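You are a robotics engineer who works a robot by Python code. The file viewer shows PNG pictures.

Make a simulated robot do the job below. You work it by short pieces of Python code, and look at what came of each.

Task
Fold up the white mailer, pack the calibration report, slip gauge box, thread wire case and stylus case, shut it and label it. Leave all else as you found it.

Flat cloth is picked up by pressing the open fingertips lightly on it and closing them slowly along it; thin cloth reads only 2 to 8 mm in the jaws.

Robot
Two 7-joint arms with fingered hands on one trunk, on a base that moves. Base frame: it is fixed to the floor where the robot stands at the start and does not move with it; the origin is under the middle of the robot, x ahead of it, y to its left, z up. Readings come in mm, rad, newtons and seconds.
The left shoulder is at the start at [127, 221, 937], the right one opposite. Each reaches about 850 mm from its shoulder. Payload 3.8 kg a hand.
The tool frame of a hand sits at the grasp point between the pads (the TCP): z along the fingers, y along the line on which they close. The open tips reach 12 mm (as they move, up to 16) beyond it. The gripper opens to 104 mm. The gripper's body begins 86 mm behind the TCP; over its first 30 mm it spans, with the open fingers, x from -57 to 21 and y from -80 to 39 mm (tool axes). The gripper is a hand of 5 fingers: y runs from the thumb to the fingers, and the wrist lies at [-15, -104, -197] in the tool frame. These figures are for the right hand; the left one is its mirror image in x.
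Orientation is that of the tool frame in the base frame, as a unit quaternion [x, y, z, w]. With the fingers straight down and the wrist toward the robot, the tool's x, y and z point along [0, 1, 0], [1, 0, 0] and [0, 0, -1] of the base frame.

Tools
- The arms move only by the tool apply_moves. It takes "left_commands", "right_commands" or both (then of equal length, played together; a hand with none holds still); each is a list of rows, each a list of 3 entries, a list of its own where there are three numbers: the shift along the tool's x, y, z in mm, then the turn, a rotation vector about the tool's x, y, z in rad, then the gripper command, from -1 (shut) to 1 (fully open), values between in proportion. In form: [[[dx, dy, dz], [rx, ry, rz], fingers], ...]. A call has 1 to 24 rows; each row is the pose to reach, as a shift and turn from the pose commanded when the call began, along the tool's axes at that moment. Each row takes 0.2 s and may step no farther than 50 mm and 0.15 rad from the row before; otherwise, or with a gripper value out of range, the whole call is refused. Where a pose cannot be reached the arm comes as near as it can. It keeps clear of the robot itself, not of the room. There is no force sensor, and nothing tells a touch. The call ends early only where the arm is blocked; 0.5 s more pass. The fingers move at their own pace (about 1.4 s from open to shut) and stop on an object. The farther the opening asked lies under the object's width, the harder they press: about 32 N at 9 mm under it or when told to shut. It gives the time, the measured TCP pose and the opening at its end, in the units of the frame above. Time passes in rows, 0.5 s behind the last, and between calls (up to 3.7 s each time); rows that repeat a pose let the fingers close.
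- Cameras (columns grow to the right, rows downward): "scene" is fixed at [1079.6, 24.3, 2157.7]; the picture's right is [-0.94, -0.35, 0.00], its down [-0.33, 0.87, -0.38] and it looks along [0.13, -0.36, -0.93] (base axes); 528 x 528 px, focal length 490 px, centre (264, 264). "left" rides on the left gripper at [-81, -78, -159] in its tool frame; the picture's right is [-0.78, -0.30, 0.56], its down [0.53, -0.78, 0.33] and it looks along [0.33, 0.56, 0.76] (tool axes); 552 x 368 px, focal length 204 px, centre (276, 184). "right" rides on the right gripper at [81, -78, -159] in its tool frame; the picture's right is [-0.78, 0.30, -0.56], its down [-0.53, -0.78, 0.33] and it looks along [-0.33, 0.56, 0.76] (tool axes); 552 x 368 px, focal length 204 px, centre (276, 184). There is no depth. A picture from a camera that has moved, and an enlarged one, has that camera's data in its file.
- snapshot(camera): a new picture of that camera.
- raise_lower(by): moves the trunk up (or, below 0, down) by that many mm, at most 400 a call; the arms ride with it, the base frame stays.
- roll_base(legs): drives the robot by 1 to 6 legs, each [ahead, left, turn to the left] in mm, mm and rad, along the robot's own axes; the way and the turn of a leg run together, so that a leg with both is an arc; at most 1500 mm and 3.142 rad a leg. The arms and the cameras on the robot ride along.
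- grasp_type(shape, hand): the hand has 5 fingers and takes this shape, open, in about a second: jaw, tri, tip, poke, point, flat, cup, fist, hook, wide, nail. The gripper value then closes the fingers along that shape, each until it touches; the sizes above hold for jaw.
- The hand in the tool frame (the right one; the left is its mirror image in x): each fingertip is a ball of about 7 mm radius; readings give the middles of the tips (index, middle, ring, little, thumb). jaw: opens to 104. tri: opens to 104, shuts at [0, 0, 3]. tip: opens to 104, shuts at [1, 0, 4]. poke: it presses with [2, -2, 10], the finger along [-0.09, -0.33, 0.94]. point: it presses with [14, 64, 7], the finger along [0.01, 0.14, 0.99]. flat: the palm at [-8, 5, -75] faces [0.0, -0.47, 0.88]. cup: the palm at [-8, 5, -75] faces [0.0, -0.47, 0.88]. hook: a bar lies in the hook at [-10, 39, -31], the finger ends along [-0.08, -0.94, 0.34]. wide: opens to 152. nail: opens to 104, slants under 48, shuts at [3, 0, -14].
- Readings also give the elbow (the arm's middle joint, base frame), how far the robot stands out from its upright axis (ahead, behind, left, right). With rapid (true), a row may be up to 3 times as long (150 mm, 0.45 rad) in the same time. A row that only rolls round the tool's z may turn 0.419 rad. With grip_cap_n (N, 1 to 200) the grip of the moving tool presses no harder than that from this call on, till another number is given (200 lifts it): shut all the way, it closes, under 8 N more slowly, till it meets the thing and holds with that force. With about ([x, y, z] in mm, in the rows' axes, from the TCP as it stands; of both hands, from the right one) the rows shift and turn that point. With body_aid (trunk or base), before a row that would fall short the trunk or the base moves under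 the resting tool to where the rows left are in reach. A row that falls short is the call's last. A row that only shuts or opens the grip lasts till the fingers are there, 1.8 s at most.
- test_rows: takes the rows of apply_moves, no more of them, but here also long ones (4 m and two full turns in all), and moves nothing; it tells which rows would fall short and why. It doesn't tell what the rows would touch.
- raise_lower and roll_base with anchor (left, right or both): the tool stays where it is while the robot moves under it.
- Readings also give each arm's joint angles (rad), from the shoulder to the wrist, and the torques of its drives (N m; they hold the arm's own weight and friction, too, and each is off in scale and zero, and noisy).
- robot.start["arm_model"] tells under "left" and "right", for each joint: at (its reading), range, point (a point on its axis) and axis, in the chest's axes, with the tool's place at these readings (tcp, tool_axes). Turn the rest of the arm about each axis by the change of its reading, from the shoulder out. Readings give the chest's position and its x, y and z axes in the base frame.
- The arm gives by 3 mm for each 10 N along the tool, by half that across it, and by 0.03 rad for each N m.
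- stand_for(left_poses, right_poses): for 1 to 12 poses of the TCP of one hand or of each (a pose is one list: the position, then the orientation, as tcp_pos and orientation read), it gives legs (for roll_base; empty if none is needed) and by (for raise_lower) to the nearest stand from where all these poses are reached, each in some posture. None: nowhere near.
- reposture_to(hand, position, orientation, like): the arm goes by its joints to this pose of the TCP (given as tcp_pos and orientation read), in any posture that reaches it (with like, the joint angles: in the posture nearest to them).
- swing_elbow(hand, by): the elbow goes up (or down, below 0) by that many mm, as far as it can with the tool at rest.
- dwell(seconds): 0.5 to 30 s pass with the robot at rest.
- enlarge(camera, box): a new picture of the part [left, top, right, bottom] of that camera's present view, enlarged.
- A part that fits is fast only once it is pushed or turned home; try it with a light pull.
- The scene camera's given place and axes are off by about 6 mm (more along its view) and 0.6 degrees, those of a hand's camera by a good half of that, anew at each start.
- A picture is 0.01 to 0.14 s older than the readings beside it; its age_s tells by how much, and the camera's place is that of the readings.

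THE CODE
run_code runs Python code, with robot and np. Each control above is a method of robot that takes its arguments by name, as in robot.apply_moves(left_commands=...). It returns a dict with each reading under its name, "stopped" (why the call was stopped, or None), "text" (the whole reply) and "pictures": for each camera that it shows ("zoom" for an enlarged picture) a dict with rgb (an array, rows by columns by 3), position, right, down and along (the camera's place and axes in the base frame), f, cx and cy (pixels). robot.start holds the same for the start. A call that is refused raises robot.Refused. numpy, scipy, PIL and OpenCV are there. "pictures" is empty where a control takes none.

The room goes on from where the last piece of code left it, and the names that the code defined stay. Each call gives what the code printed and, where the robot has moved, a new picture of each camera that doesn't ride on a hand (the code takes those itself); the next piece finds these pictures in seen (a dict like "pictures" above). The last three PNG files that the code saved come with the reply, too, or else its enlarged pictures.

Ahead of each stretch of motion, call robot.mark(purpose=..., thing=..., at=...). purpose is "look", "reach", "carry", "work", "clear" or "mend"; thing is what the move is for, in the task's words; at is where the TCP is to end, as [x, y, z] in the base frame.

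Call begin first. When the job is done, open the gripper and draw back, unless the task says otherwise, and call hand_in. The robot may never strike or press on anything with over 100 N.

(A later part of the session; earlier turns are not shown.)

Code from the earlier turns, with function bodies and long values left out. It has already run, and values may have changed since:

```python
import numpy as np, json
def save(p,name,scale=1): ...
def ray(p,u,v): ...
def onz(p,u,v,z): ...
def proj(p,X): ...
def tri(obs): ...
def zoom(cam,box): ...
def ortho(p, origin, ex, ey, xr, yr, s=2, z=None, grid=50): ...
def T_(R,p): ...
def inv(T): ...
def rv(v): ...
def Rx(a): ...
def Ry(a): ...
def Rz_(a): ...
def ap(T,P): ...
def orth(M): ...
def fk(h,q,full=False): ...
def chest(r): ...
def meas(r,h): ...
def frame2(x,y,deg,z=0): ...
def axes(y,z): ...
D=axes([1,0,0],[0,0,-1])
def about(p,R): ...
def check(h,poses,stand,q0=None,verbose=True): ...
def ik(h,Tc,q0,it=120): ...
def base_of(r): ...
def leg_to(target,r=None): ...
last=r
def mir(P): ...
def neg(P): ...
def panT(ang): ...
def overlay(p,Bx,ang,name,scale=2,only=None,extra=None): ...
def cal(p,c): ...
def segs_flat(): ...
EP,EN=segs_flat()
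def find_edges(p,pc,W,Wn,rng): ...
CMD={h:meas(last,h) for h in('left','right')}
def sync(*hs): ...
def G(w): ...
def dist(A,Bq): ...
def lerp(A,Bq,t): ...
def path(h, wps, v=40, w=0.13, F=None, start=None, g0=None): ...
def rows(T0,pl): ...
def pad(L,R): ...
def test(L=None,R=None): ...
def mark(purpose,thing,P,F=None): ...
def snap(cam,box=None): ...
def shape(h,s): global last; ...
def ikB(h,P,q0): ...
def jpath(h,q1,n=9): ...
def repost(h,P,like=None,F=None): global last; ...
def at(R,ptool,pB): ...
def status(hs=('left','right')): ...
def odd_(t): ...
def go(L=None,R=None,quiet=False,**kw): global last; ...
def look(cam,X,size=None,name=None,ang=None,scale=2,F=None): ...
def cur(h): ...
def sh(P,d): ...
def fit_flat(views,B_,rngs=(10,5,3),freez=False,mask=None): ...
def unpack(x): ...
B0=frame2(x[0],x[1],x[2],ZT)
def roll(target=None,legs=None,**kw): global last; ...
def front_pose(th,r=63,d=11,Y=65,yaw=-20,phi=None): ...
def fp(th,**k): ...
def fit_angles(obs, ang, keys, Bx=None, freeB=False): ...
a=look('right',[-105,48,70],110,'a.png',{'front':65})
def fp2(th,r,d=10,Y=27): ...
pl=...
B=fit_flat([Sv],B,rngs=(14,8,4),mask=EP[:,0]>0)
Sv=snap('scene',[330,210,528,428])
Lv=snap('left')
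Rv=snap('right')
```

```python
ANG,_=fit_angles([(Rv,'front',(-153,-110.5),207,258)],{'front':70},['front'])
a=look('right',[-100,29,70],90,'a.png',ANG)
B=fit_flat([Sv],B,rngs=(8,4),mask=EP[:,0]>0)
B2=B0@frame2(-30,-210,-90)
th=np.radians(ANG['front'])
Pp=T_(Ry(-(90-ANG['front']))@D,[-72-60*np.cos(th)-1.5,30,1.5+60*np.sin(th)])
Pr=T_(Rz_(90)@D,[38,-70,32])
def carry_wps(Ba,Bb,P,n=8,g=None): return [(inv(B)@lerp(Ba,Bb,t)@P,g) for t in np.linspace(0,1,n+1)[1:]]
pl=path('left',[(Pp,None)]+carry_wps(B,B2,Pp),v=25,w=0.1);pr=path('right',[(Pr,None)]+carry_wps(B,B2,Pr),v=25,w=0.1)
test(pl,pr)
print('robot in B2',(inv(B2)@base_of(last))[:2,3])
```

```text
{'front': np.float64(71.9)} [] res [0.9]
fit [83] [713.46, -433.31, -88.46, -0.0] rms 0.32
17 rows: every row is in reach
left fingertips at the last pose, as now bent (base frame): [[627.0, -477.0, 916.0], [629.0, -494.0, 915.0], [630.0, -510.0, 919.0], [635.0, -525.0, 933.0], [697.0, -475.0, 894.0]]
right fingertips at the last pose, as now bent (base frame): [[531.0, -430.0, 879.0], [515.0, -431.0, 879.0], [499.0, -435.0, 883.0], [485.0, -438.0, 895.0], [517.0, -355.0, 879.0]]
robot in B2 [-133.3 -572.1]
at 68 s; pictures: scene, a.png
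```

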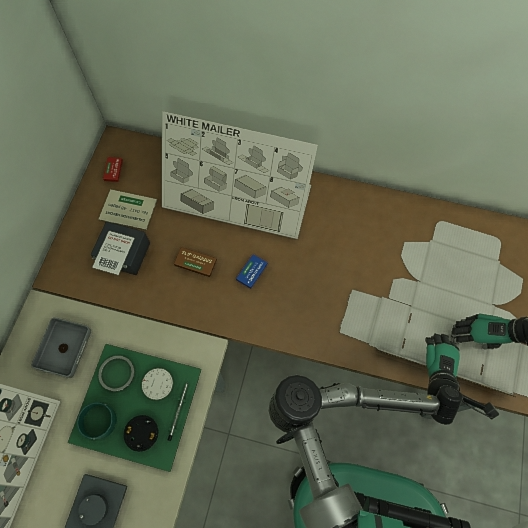

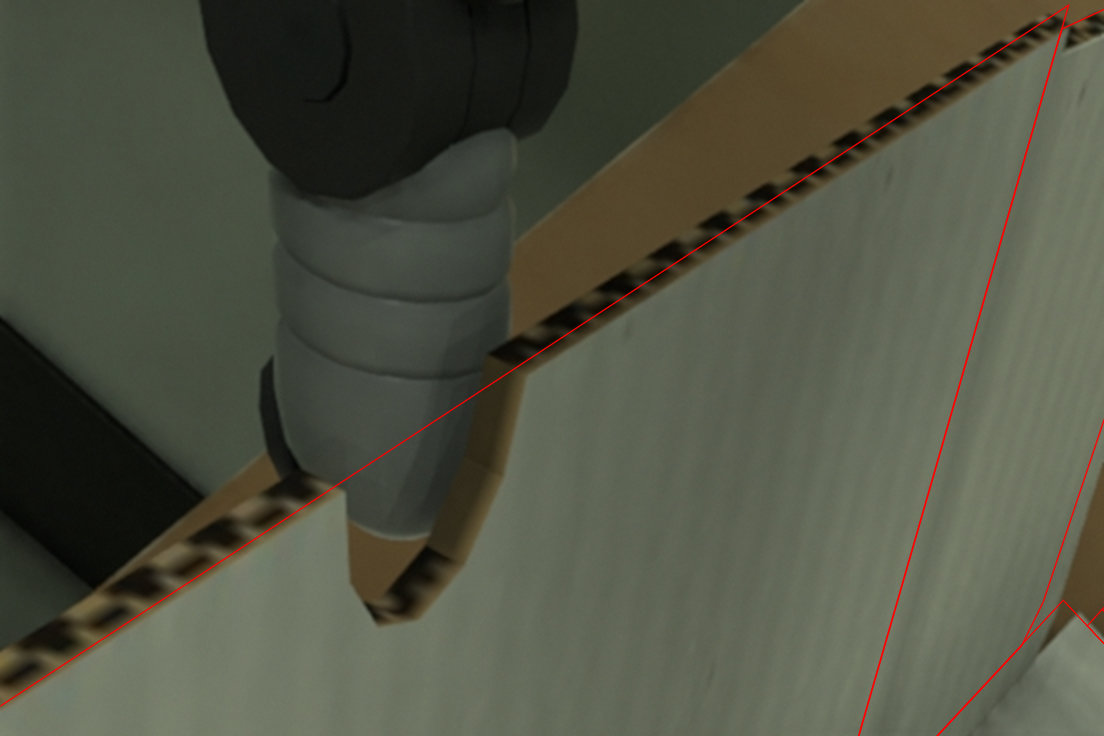

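```python
mark('reach','white mailer',Pp)
pl=path('left',[(Pp,G(30),8)]);pl+=[(pl[-1][0],-1.0)]*2
pr=path('right',[(sh(cur('right'),[0,0,10]),None,8),(Pr,None,12)])
go(pl,pr)
go([(CMD['left'],-1.0)],None)
mark('carry','white mailer',inv(B)@B2@Pp)
pl=path('left',carry_wps(B,B2,Pp),v=25,w=0.09);pr=path('right',carry_wps(B,B2,Pr),v=25,w=0.09)
go(pl,pr,quiet=True)
B=B2.copy();status()
Sv=snap('scene',[330,210,528,428]);Lv=snap('left');Rv=snap('right')
overlay(Lv,B,ANG,'b.png');overlay(Rv,B,ANG,'c.png');overlay(Sv,B,ANG,'a.png')
```

```text
left tcpB [-92.5  28.9  57.5] lag [-0.3 -1.1 -1. ] rot [ 2.2  5.  -2.2] w 0.0 q [1.43, 0.71, -1.76, 2.16, 0.24, -1.32, 1.62] elb [-337.4  355.4  280.4]
   tipsB [[-86.4, 24.2, 54.4], [-86.6, 38.6, 56.6], [-89.1, 55.9, 59.4], [-93.7, 72.6, 69.9], [-98.3, 28.7, 52.7]] 
   tipsT [[-4.7, 4.8, 4.8], [9.7, 5.3, 2.7], [-0.3, -7.0, 2.8]] tau [12.48, 0.31, 7.46, 0.12, -0.88, -0.36, 0.04]
right tcpB [ 37.3 -71.2  32.3] lag [-0.7 -1.2  0.3] rot [ 2.8 -0.   4.3] w 62.8 q [1.32, 0.44, -1.29, 0.99, 1.81, -1.16, -1.09] elb [-227.4 -343.8  259.6]
   tipsB [[31.5, -32.3, 28.3], [47.3, -31.6, 28.3], [64.0, -30.5, 31.9], [78.2, -29.3, 44.3], [37.7, -111.0, 29.5]] 
   tipsT [[5.6, 38.9, 4.1], [-10.2, 39.5, 4.1], [-0.2, -39.8, 2.7]] tau [16.16, -0.02, 7.31, 2.28, 0.69, 0.36, 0.02]
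left tcpB [-92.4  29.   57.6] lag [-0.2 -1.  -0.9] rot [ 2.5  5.  -4.1] w 0.0 q [1.43, 0.71, -1.76, 2.16, 0.24, -1.32, 1.62] elb [-337.2  356.7  282.6]
   tipsB [[-86.3, 22.5, 54.6], [-86.6, 37.6, 56.3], [-88.9, 56.0, 59.5], [-94.1, 72.0, 71.3], [-98.7, 28.4, 53.0]] 
   tipsT [[-6.5, 4.9, 4.7], [8.6, 5.1, 3.0], [-0.7, -7.4, 2.5]] tau [12.46, 0.85, 7.75, 0.46, -0.79, -0.34, 0.06]
left tcpB [-92.9  29.7  58.5] lag [-0.7 -0.3 -0. ] rot [-5.7 -0.7  5.4] w 0.0 q [1.7, 0.0, -2.47, 0.6, 0.34, 1.03, 1.4] elb [-347.3 -252.1  331.4]
   tipsB [[-83.3, 23.7, 55.4], [-88.4, 40.6, 58.0], [-93.5, 55.8, 59.6], [-96.1, 71.9, 71.7], [-96.3, 28.2, 54.7]] 
   tipsT [[-6.1, 8.1, 6.0], [10.9, 4.2, 1.8], [-1.5, -4.5, 2.5]] tau [17.32, 0.24, 3.55, -5.65, 0.63, -0.16, -0.07]
right tcpB [ 37.2 -70.6  32. ] lag [-0.8 -0.6  0. ] rot [ 0.3  6.  -7.2] w 63.3 q [1.24, 1.03, -1.44, 2.04, 0.67, -1.16, 1.2] elb [ 318.6 -365.7  277.1]
   tipsB [[31.9, -31.7, 27.9], [47.7, -31.2, 27.9], [64.4, -30.2, 31.4], [78.7, -29.2, 43.7], [37.1, -110.4, 29.3]] 
   tipsT [[5.6, 38.9, 4.1], [-10.2, 39.5, 4.1], [-0.2, -39.8, 2.7]] tau [10.75, 1.52, 8.41, 1.62, -0.55, 0.3, -0.03]
at 75 s; pictures: scene, b.png, c.png, a.png
```

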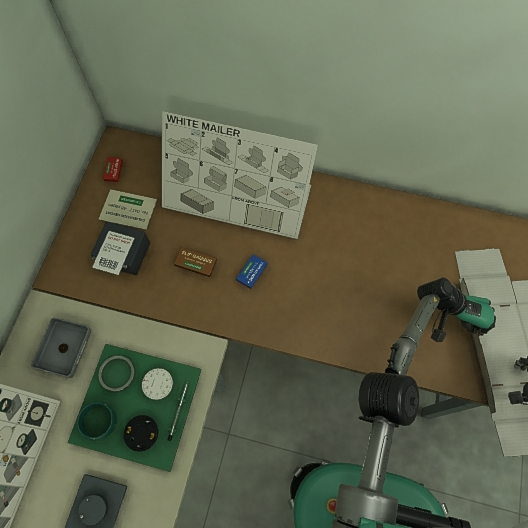

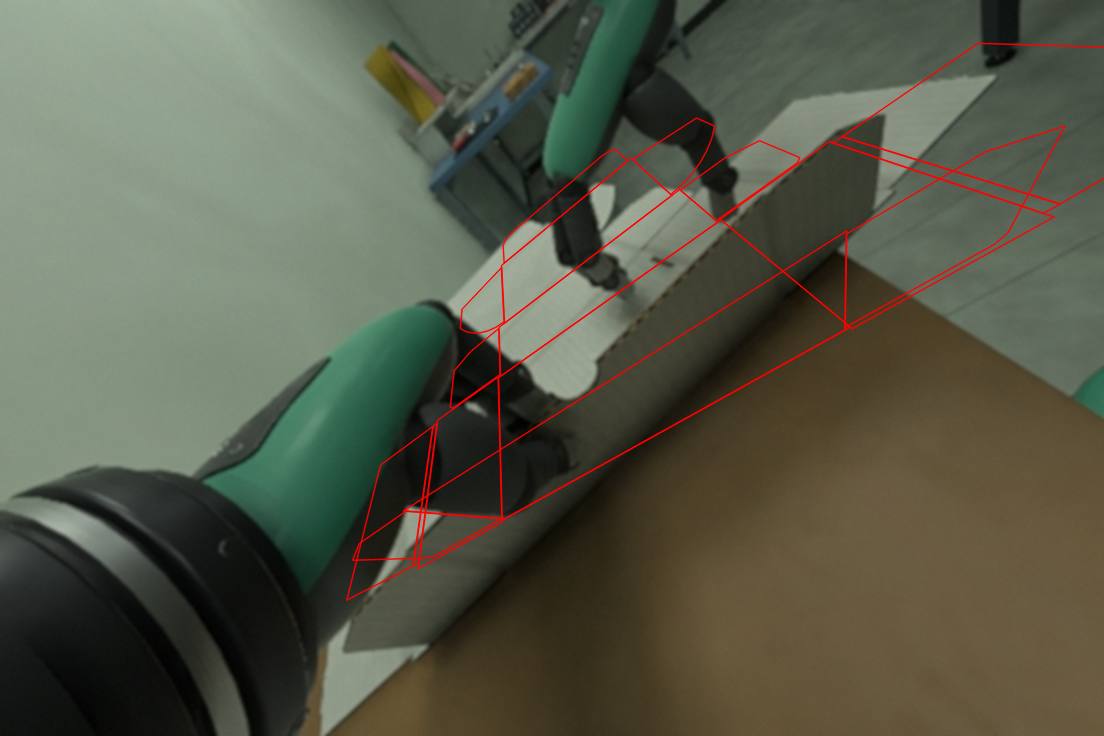

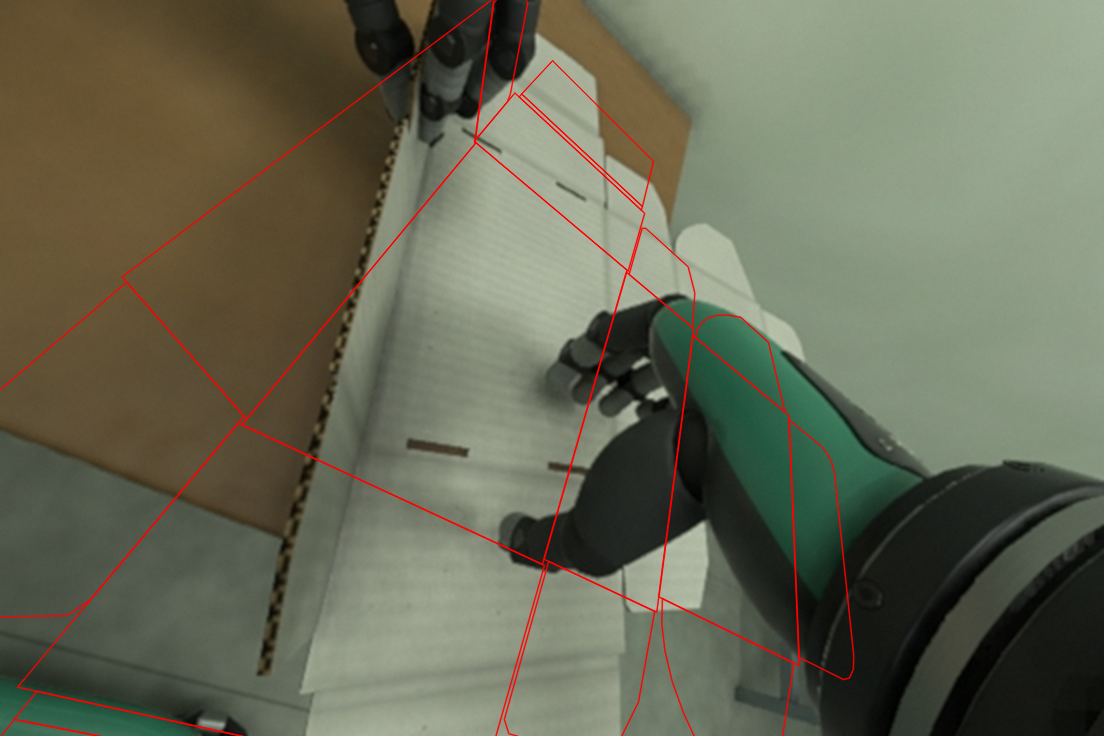

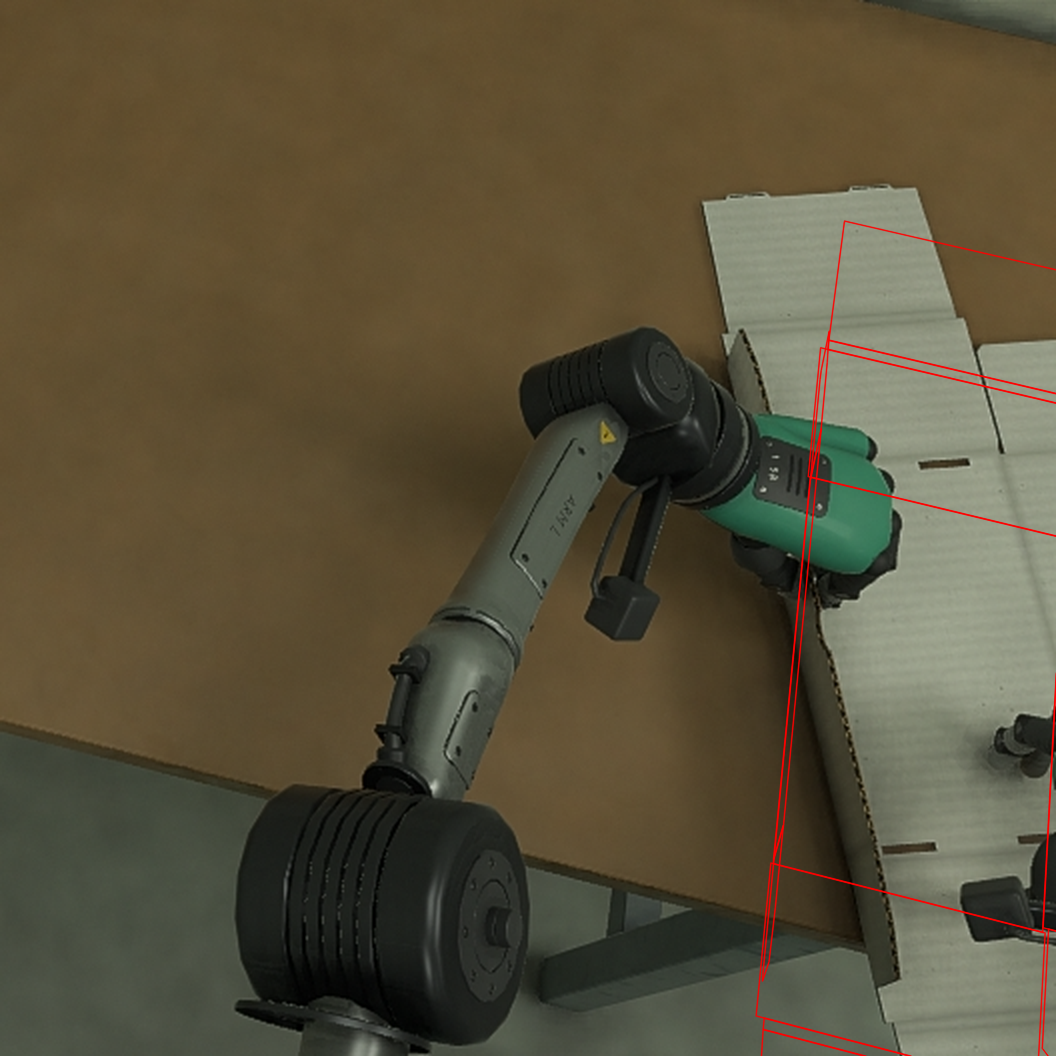

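```python
SL={'LF':(-38,107.1),'LB':(38,107.1),'RF':(-38,-107.1),'RB':(38,-107.1)}
_,B=fit_angles([(Sv,'base',SL['LF'],944,464),(Sv,'base',SL['RF'],909,848),(Rv,'base',SL['RF'],437,448),(Sv,'inL',(-66.5,281),703,202),(Sv,'inL',(66.5,281),917,188),(Rv,'base',SL['LB'],570,190)],ANG,[],freeB=True)
def rep():
    d=inv(B0)@B;print('B in B0',d[:2,3],np.degrees(np.arctan2(d[1,0],d[0,0])).round(1),'table corner in B',ap(inv(d),[-172,-315,0]),'far',ap(inv(d),[100,-315,0]),'left',ap(inv(d),[-172,0,0]))
rep();status();overlay(Rv,B,ANG,'c.png');overlay(Lv,B,ANG,'b.png')
```

```text
{} [11.5 31.2 18.3] res [56.5  9.6 10.5 10.9 11.3 12.5]
B in B0 [   1.2 -221.5] -71.7 table corner in B [  34.5 -193.8    0. ] far [119.8  64.4   0. ] left [-264.6  -95.     0. ]
left tcpB [-99.5  31.3  58.5] lag [-0.7 -0.  -0. ] rot [-5.7  1.2  5.4] w 0.0 q [1.7, 0.0, -2.47, 0.6, 0.34, 1.03, 1.4] elb [-429.5 -156.5  331.4]
   tipsB [[-92.3, 22.5, 55.4], [-91.9, 40.2, 58.0], [-92.0, 56.3, 59.6], [-89.4, 72.3, 71.7], [-103.3, 30.9, 54.7]] 
   tipsT [[-6.1, 8.1, 6.0], [10.9, 4.2, 1.8], [-1.5, -4.5, 2.5]] tau [17.32, 0.24, 3.55, -5.65, 0.63, -0.16, -0.07]
right tcpB [  -7.5 -104.8   32. ] lag [-0.9 -0.3  0. ] rot [ 2.2  5.6 -7.2] w 63.3 q [1.24, 1.03, -1.44, 2.04, 0.67, -1.16, 1.2] elb [ 167.2 -473.2  277.1]
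   tipsB [[-0.4, -66.2, 27.9], [14.8, -70.6, 27.9], [31.0, -75.0, 31.4], [44.9, -78.5, 43.7], [-20.1, -142.6, 29.3]] 
   tipsT [[5.6, 38.9, 4.1], [-10.2, 39.5, 4.1], [-0.2, -39.8, 2.7]] tau [10.75, 1.52, 8.41, 1.62, -0.55, 0.3, -0.03]
at 75 s; pictures: c.png, b.png
```

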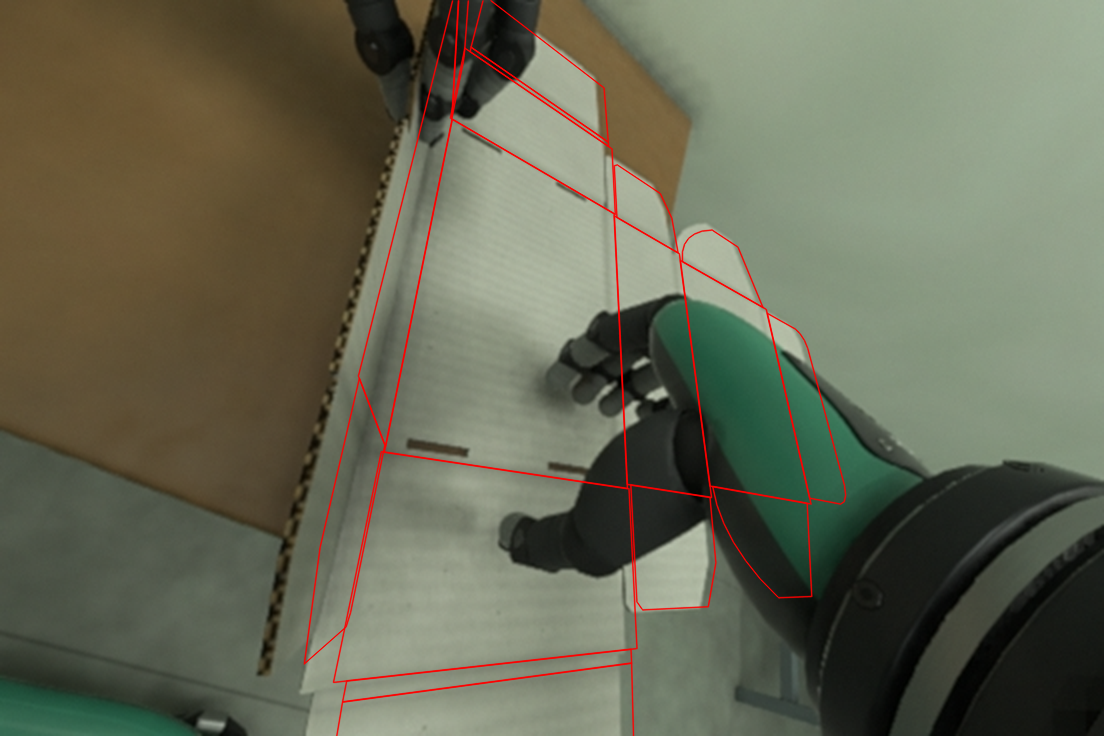

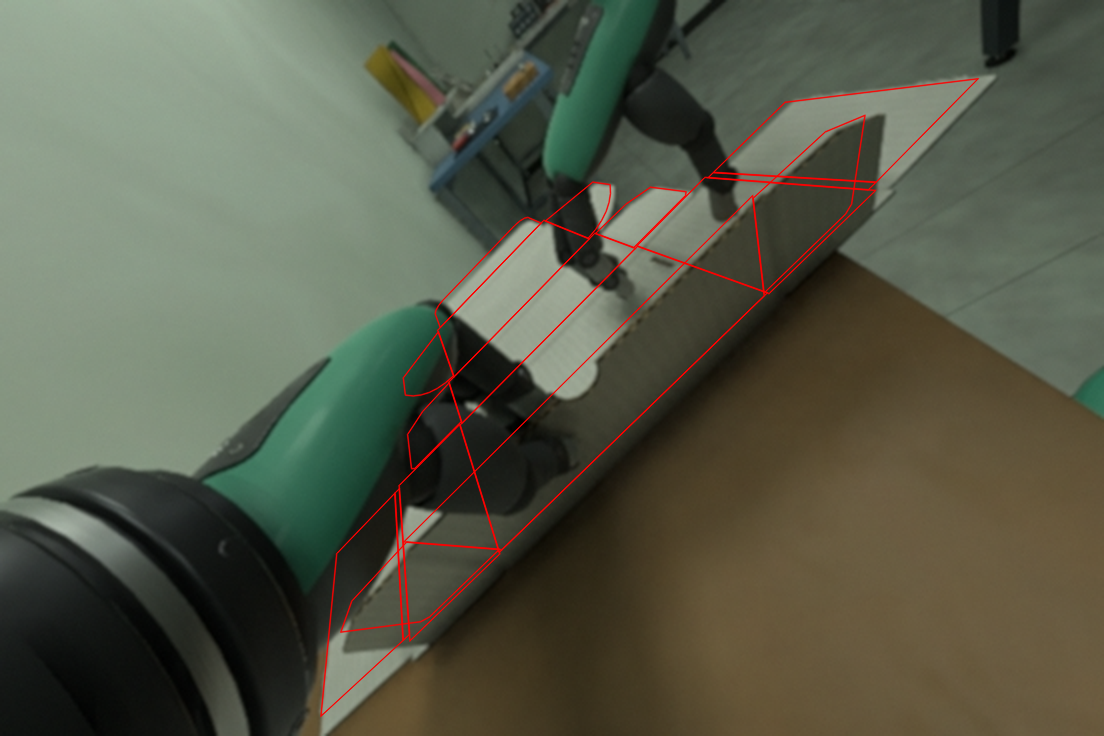

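```python
_,B=fit_angles([(Sv,'base',SL['LB'],944,464),(Sv,'base',SL['RF'],909,848),(Rv,'base',SL['RF'],437,448),(Sv,'inL',(-66.5,281),703,202),(Sv,'inL',(66.5,281),917,188),(Rv,'base',SL['LB'],570,190)],ANG,[],freeB=True)
rep();status();overlay(Rv,B,ANG,'c.png');overlay(Lv,B,ANG,'b.png')
Cb=inv(B)@chest(last);print('shoulders',ap(Cb,[39.6,221,0]),ap(Cb,[39.6,-221,0]),'chest',Cb[:3,3],Cb[:3,0])
for k,(u,v) in dict(leg=(998,62)).items(): print(ap(inv(B0),onz(Lv,u/2,v/2,0)))
```

```text
{} [-11.6  -0.3   0.3] res [0.4 0.4 0.1 1.2 0.6 2.5]
B in B0 [  -2.6 -210.6] -71.5 table corner in B [  45.2 -193.8    0. ] far [131.6  64.1   0. ] left [-253.5  -93.6    0. ]
left tcpB [-87.8  31.9  58.5] lag [-0.7 -0.  -0. ] rot [-5.7  1.2  5.4] w 0.0 q [1.7, 0.0, -2.47, 0.6, 0.34, 1.03, 1.4] elb [-418.7 -154.4  331.4]
   tipsB [[-80.7, 23.1, 55.4], [-80.1, 40.9, 58.0], [-80.2, 56.9, 59.6], [-77.5, 72.9, 71.7], [-91.6, 31.6, 54.7]] 
   tipsT [[-6.1, 8.1, 6.0], [10.9, 4.2, 1.8], [-1.5, -4.5, 2.5]] tau [17.32, 0.24, 3.55, -5.65, 0.63, -0.16, -0.07]
right tcpB [   3.6 -104.6   32. ] lag [-0.9 -0.3  0. ] rot [ 2.2  5.6 -7.2] w 63.3 q [1.24, 1.03, -1.44, 2.04, 0.67, -1.16, 1.2] elb [ 176.6 -473.8  277.1]
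   tipsB [[10.9, -65.9, 27.9], [26.0, -70.5, 27.9], [42.2, -74.9, 31.4], [56.1, -78.5, 43.7], [-9.2, -142.3, 29.3]] 
   tipsT [[5.6, 38.9, 4.1], [-10.2, 39.5, 4.1], [-0.2, -39.8, 2.7]] tau [10.75, 1.52, 8.41, 1.62, -0.55, 0.3, -0.03]
shoulders [-519.4 -426.4  344.1] [ -97.  -556.5  343.9] chest [-319.8 -529.2  347.7] [ 0.3  1.  -0.1]
[-1277.8 -1420.5  -850. ]
at 75 s; pictures: c.png, b.png
```

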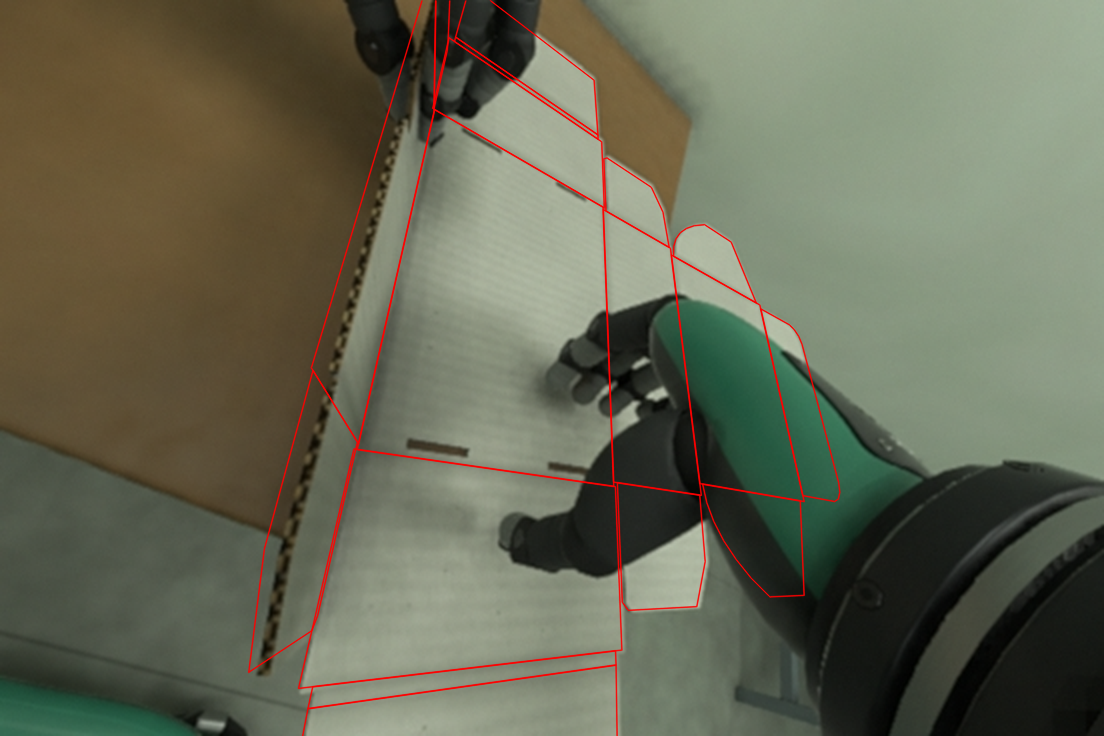

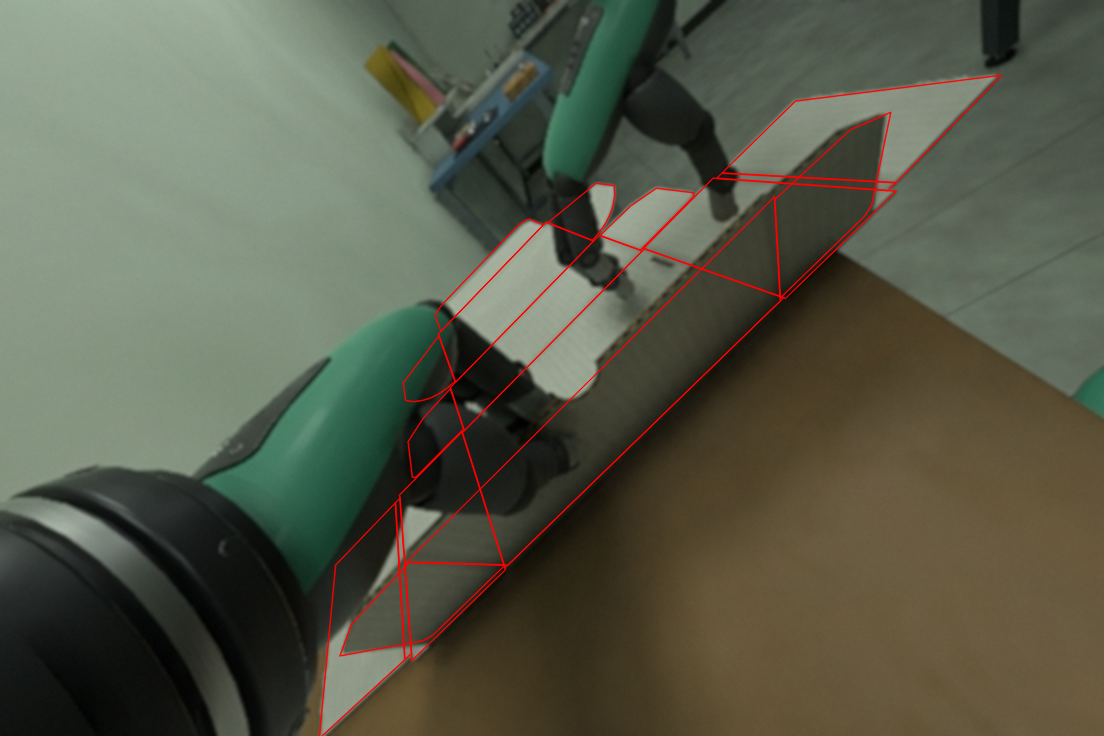

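```python
def thumb(w): return np.array([0,-(w/2+8),3.0])
def fpose(th,r,lean,w,Y=10,d=11):
    c,s=np.cos(np.radians(th)),np.sin(np.radians(th))
    return at(Ry(-lean)@D,thumb(w),[-72-r*c-d*s,Y,1.5+r*s-d*c])
Ph=T_(Rz_(82)@D,[38,-72,11])
pr=path('right',[(sh(Ph,[0,0,12]),None,12),(sh(Ph,[0,0,4]),None,6),(Ph,None,2.5)])
mark('reach','white mailer',Ph)
go(None,pr)
wp=[(fpose(72,60,19,40,Y=25,d=14),G(40),8)]+[(fpose(a,r_,l,w),G(w),9) for a,r_,l,w in((90,60,12,40),(110,57,12,40),(130,53,18,40),(145,50,25,34),(160,48,30,12),(174,47,30,0))]
pl=path('left',wp);pl+=[pl[-1]]*2
test(pl)
mark('work','white mailer',wp[-1][0])
go(pl)
Sv=snap('scene',[330,210,528,428]);Lv=snap('left');Rv=snap('right')
ANG['front']=165
overlay(Lv,B,ANG,'b.png');overlay(Rv,B,ANG,'c.png');overlay(Sv,B,ANG,'a.png')
```

```text
right tcpB [ 36.8 -71.9  13.2] lag [-1.2  0.1  2.2] rot [ 5.8 -1.7  0. ] w 62.8 q [1.24, 1.03, -1.44, 1.84, 0.81, -0.92, 0.87] elb [ 174.3 -473.4  275.6]
   tipsB [[36.7, -32.6, 9.3], [52.4, -34.2, 9.3], [69.1, -35.5, 13.0], [83.3, -36.4, 25.4], [31.5, -111.4, 10.3]] 
   tipsT [[5.6, 38.9, 4.1], [-10.2, 39.5, 4.1], [-0.2, -39.8, 2.7]] tau [8.84, 2.71, 6.28, 1.6, -0.07, 0.18, 0.03]
16 rows: every row is in reach
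left fingertips at the last pose, as now bent (base frame): [[582.0, -485.0, 872.0], [594.0, -499.0, 873.0], [607.0, -510.0, 875.0], [617.0, -522.0, 885.0], [596.0, -484.0, 868.0]]
left tcpB [-27.1   9.5  43. ] lag [-6.2 -0.5 19. ] rot [ 3.2 -7.5 -1.1] w 32.1 q [1.49, 0.2, -1.9, 0.95, -0.04, 0.46, 1.48] elb [-464.9 -142.9  280.7]
   tipsB [[-10.4, 3.3, 49.8], [-1.5, 20.6, 52.6], [-7.0, 37.3, 55.3], [-18.7, 52.6, 61.4], [-41.2, 8.7, 34.2]] 
   tipsT [[-6.1, 17.9, 2.6], [11.2, 26.9, 4.7], [-0.8, -16.6, 0.4]] tau [0.9, -2.8, -5.16, -1.21, -1.55, -1.22, -0.23]
at 81 s; pictures: scene, b.png, c.png, a.png
```

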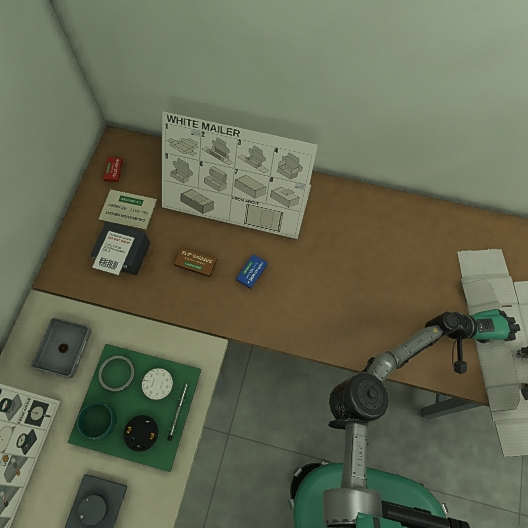

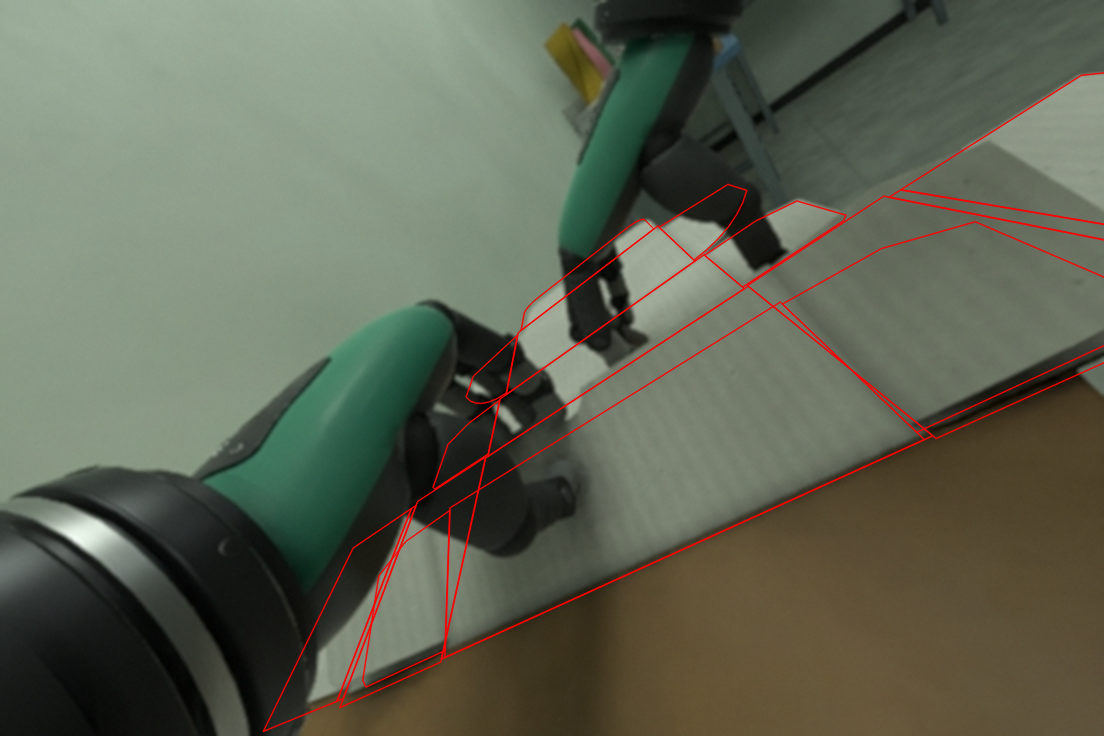

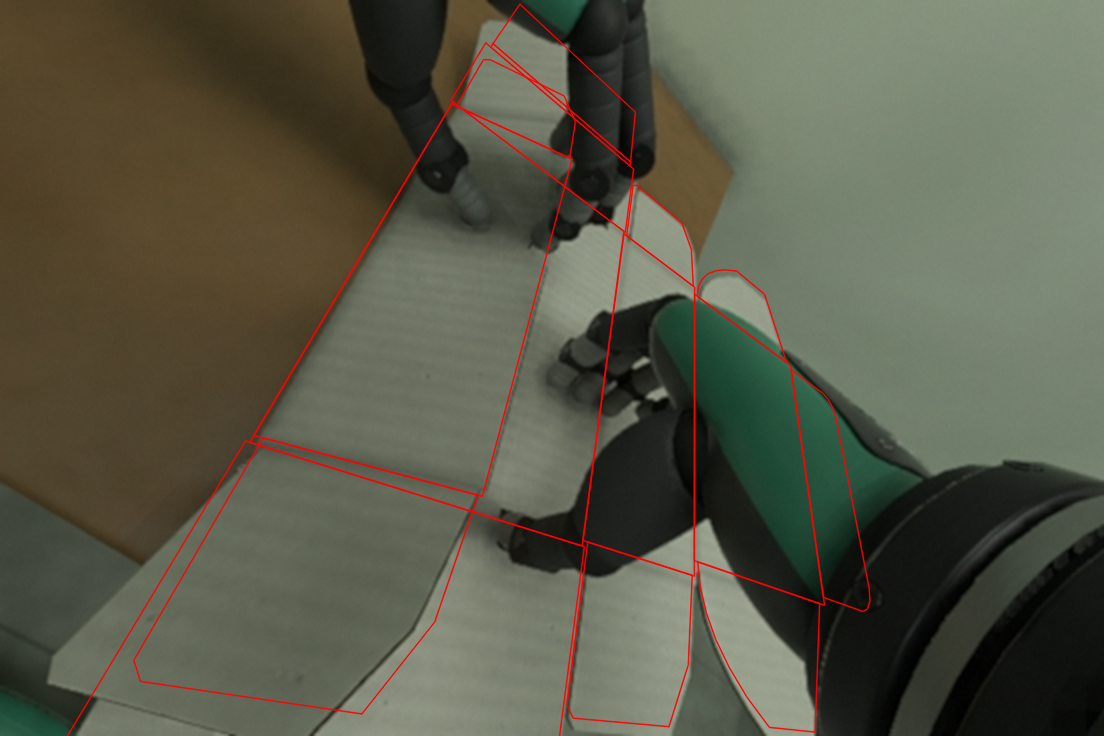

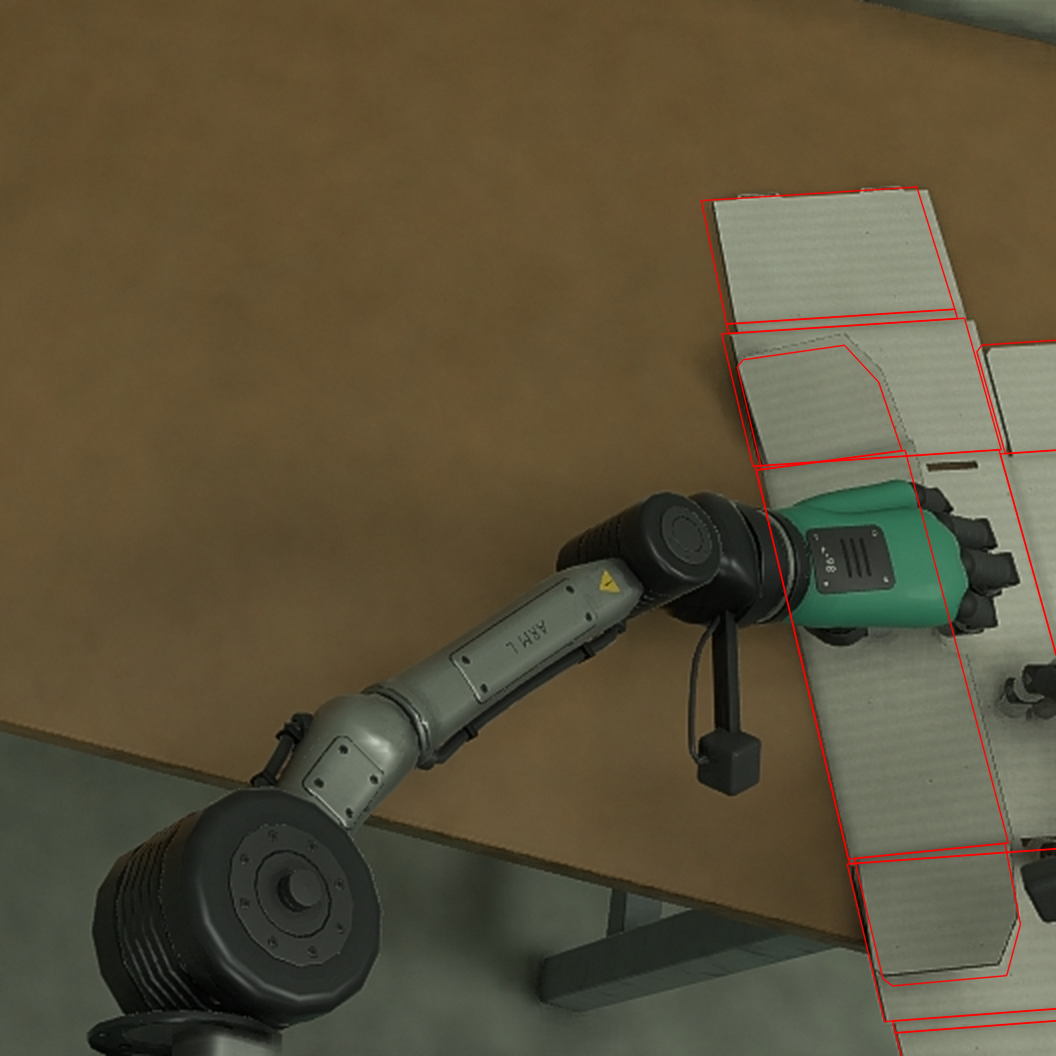

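```python
a=look('right',[-45,-115,20],130,'a.png',{'front':150});b=look('left',[-60,-125,15],130,'b.png',{'front':150})
fit_angles([(Rv,'front',(-153,-110.5),478,494)],ANG,['front'])
go(path('left',[(sh(cur('left'),[2,0,10]),None,4)]))
Rv=snap('right');overlay(Rv,B,{'front':150},'c.png')
```

```text
{'front': np.float64(167.2)} [] res [1.8]
left tcpB [-22.1   9.4  44.8] lag [-3.1 -0.6 10.8] rot [-1.5 -3.6 -2.4] w 23.7 q [1.5, 0.19, -1.9, 0.95, -0.04, 0.46, 1.49] elb [-461.  -144.3  282. ]
   tipsB [[-11.3, 3.3, 49.6], [0.8, 20.8, 53.1], [-4.3, 36.8, 55.9], [-14.9, 52.1, 62.6], [-29.8, 8.7, 42.9]] 
   tipsT [[-6.1, 11.7, 1.3], [11.4, 23.9, 4.3], [-0.8, -7.6, -2.2]] tau [7.17, -1.0, -0.55, -2.18, -0.91, -0.87, -0.21]
at 82 s; pictures: scene, a.png, b.png, c.png
```

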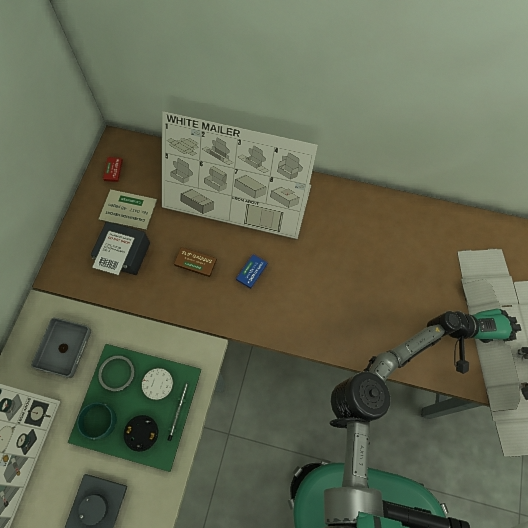

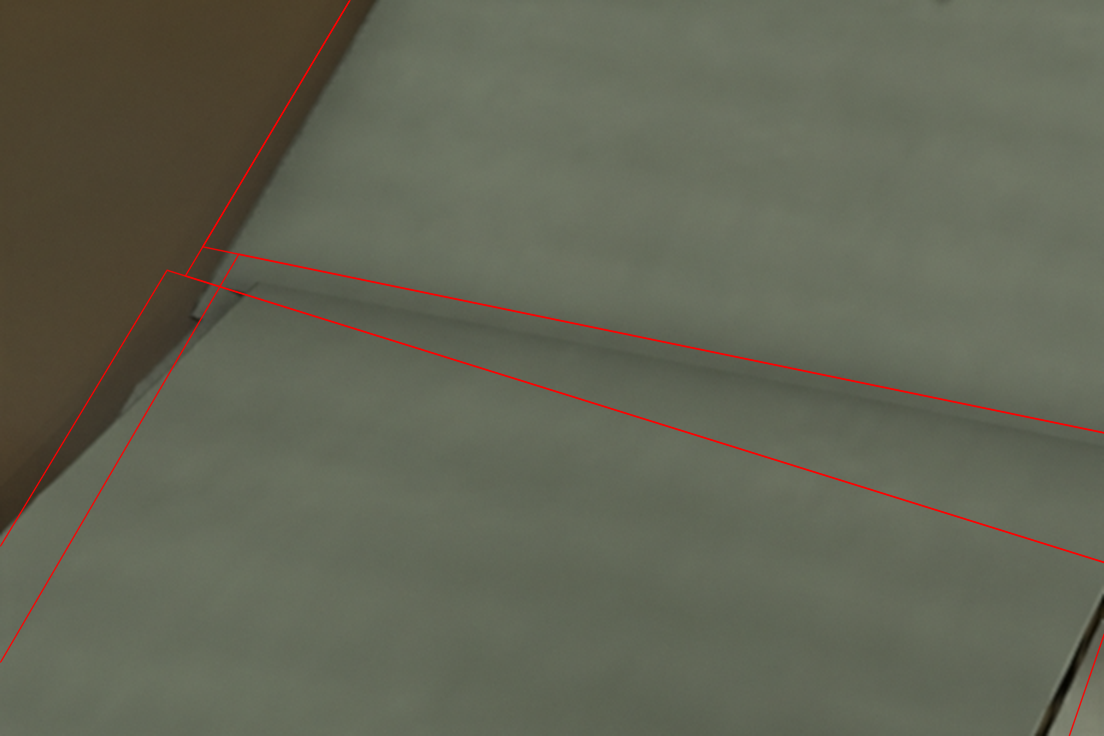

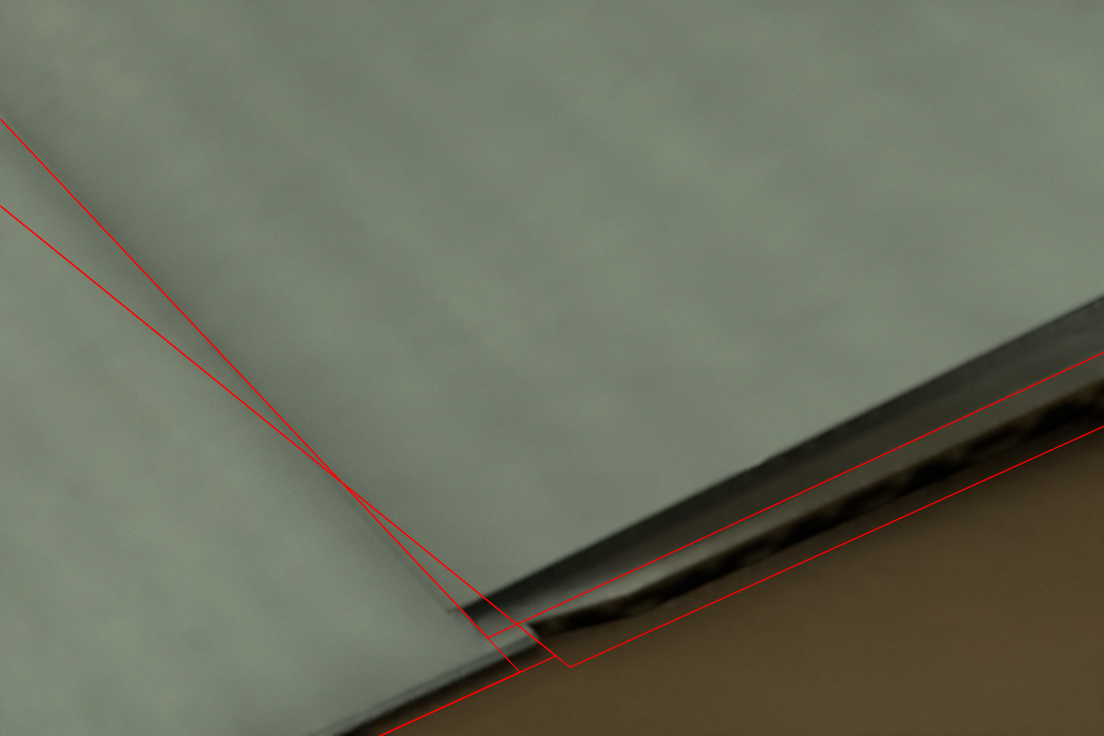

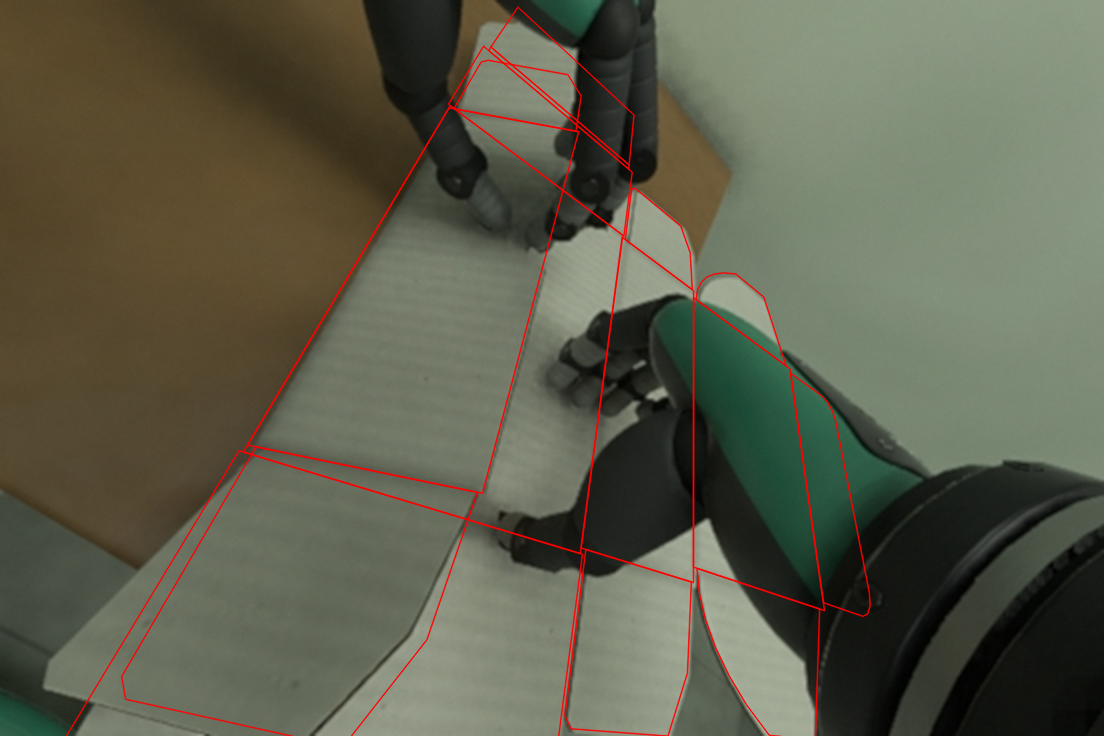

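```python
ANG['front']=146
def Rb_(th,wedge=42):
    yaw=np.interp(th,[0,90],[15,0]);c,s=np.cos(np.radians(wedge)),np.sin(np.radians(wedge))
    return Ry(-th)@Rz_(yaw)@axes([0,s,-c],[0,c,s])
def bpose(th,r=66,d=11,Y=-65,thR=None):
    c,s=np.cos(np.radians(th)),np.sin(np.radians(th))
    return at(Rb_(th if thR is None else thR),thumb(0),[72+r*c+d*s,Y,1.5+r*s-d*c])
app=[(sh(cur('right'),[3,-5,25]),G(50),20),(T_(Rb_(150),[95,-180,70]),G(15)),(T_(Rb_(90),[150,-225,20]),-1),(T_(Rb_(35),[150,-215,-35]),-1),(bpose(0,r=72,d=36,Y=-160),-1),(bpose(0,r=68,d=24),-1,25)]
pr=path('right',app)
arc=[(bpose(a),-1,12) for a in(0,15,30,45,60,75,90,105,120,135,150)]
test(None,pr);test(None,path('right',app+arc))
q=np.array(last['right_joint angles'])
for P in [w[0] for w in app+arc[::2]]:
    q,e=ikB('right',P,q);print('  ',q.round(2).tolist(),round(e,3),'wrist',ap(P,[-15,-104,-197]),'cam',ap(P,[81,-78,-159]),'little',ap(P,[-50,10,-12]))
```

```text
33 rows: right hand would fall short: row 6, 7, 8, 9, 10, 11, 12, 13, 14, 15, 16, 17, 18, 19, 20, 21, 22, 23, 24 (row 6: joint 7 at its end (1 is at the shoulder); short by 10.0 mm and 0.087 rad; another posture of the arm reaches the last pose; with body_aid the robot looks for a place from which the rows are in reach)
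right fingertips at the last pose, as now bent (base frame): [[431.0, -514.0, 794.0], [444.0, -502.0, 795.0], [455.0, -491.0, 790.0], [462.0, -475.0, 782.0], [402.0, -469.0, 852.0]]
55 rows: right hand would fall short: row 13, 14, 15, 16 (row 13: joint 7 at its end (1 is at the shoulder); short by 16.0 mm and 0.175 rad; another posture of the arm reaches the last pose; with body_aid the robot looks for a place from which the rows are in reach)
right fingertips at the last pose, as now bent (base frame): [[527.0, -469.0, 927.0], [513.0, -474.0, 918.0], [498.0, -480.0, 914.0], [479.0, -479.0, 914.0], [526.0, -410.0, 874.0]]
   [0.77, 0.92, -0.79, 1.87, 0.74, -1.16, 0.6] 0.0 wrist [  41.4 -182.1  233. ] cam [ -50.1 -143.   195. ] little [ 91.9 -74.1  48. ]
   [-0.61, 0.95, 0.24, 2.07, 0.41, 0.16, 0.98] 0.0 wrist [ 135.3 -396.   109.7] cam [  49.1 -350.4  152.4] little [ 146.  -182.2   58.4]
   [-0.04, 1.41, -0.82, 1.62, 1.1, 0.92, 1.65] 0.0 wrist [ 204.5 -441.     5. ] cam [ 198.4 -395.4  101. ] little [ 165.5 -227.2  -30. ]
   [0.34, 1.19, -1.27, 1.34, 0.97, 1.01, 2.69] 0.0 wrist [ 197.3 -430.6  -68.4] cam [ 265.5 -370.3  -13.2] little [ 118.7 -225.2  -75.8]
   [0.86, 0.97, -1.95, 1.12, 1.23, 1.24, 3.0] 0.276 wrist [ 184.6 -369.5  -97. ] cam [ 265.5 -300.6  -90.9] little [  95.5 -172.1  -57.9]
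   [0.97, 0.75, -1.98, 0.88, 1.29, 1.14, 3.0] 0.392 wrist [ 180.6 -274.5  -85. ] cam [ 261.5 -205.6  -78.9] little [ 91.5 -77.1 -45.9]
   [1.01, 0.81, -1.99, 0.97, 1.29, 1.11, 3.0] 0.357 wrist [ 178.6 -274.5  -72. ] cam [ 259.5 -205.6  -65.9] little [ 89.5 -77.1 -32.9]
   [0.82, 1.02, -1.49, 1.24, 1.04, 0.76, 2.83] 0.0 wrist [ 185.1 -277.2  -18. ] cam [ 257.1 -215.6   30.6] little [103.6 -72.8 -20. ]
   [0.56, 1.09, -1.07, 1.45, 1.02, 0.52, 2.2] 0.0 wrist [ 170.4 -278.4   25. ] cam [ 211.  -224.5  107.5] little [109.9 -68.5  -1.8]
   [0.28, 1.04, -0.68, 1.61, 0.99, 0.37, 1.58] 0.0 wrist [ 145.5 -277.9   52.5] cam [ 139.4 -232.2  148.5] little [106.4 -64.1  17.5]
   [0.07, 0.88, -0.35, 1.78, 0.9, 0.1, 0.97] 0.0 wrist [ 110.1 -277.9   82.4] cam [  56.9 -232.2  162.5] little [ 93.8 -64.1  32.6]
   [-0.02, 0.66, -0.21, 1.89, 0.51, -0.11, 0.62] 0.0 wrist [  64.6 -277.9   90.6] cam [ -21.6 -232.2  133.4] little [ 75.4 -64.1  39.3]
at 82 s; pictures: scene
```

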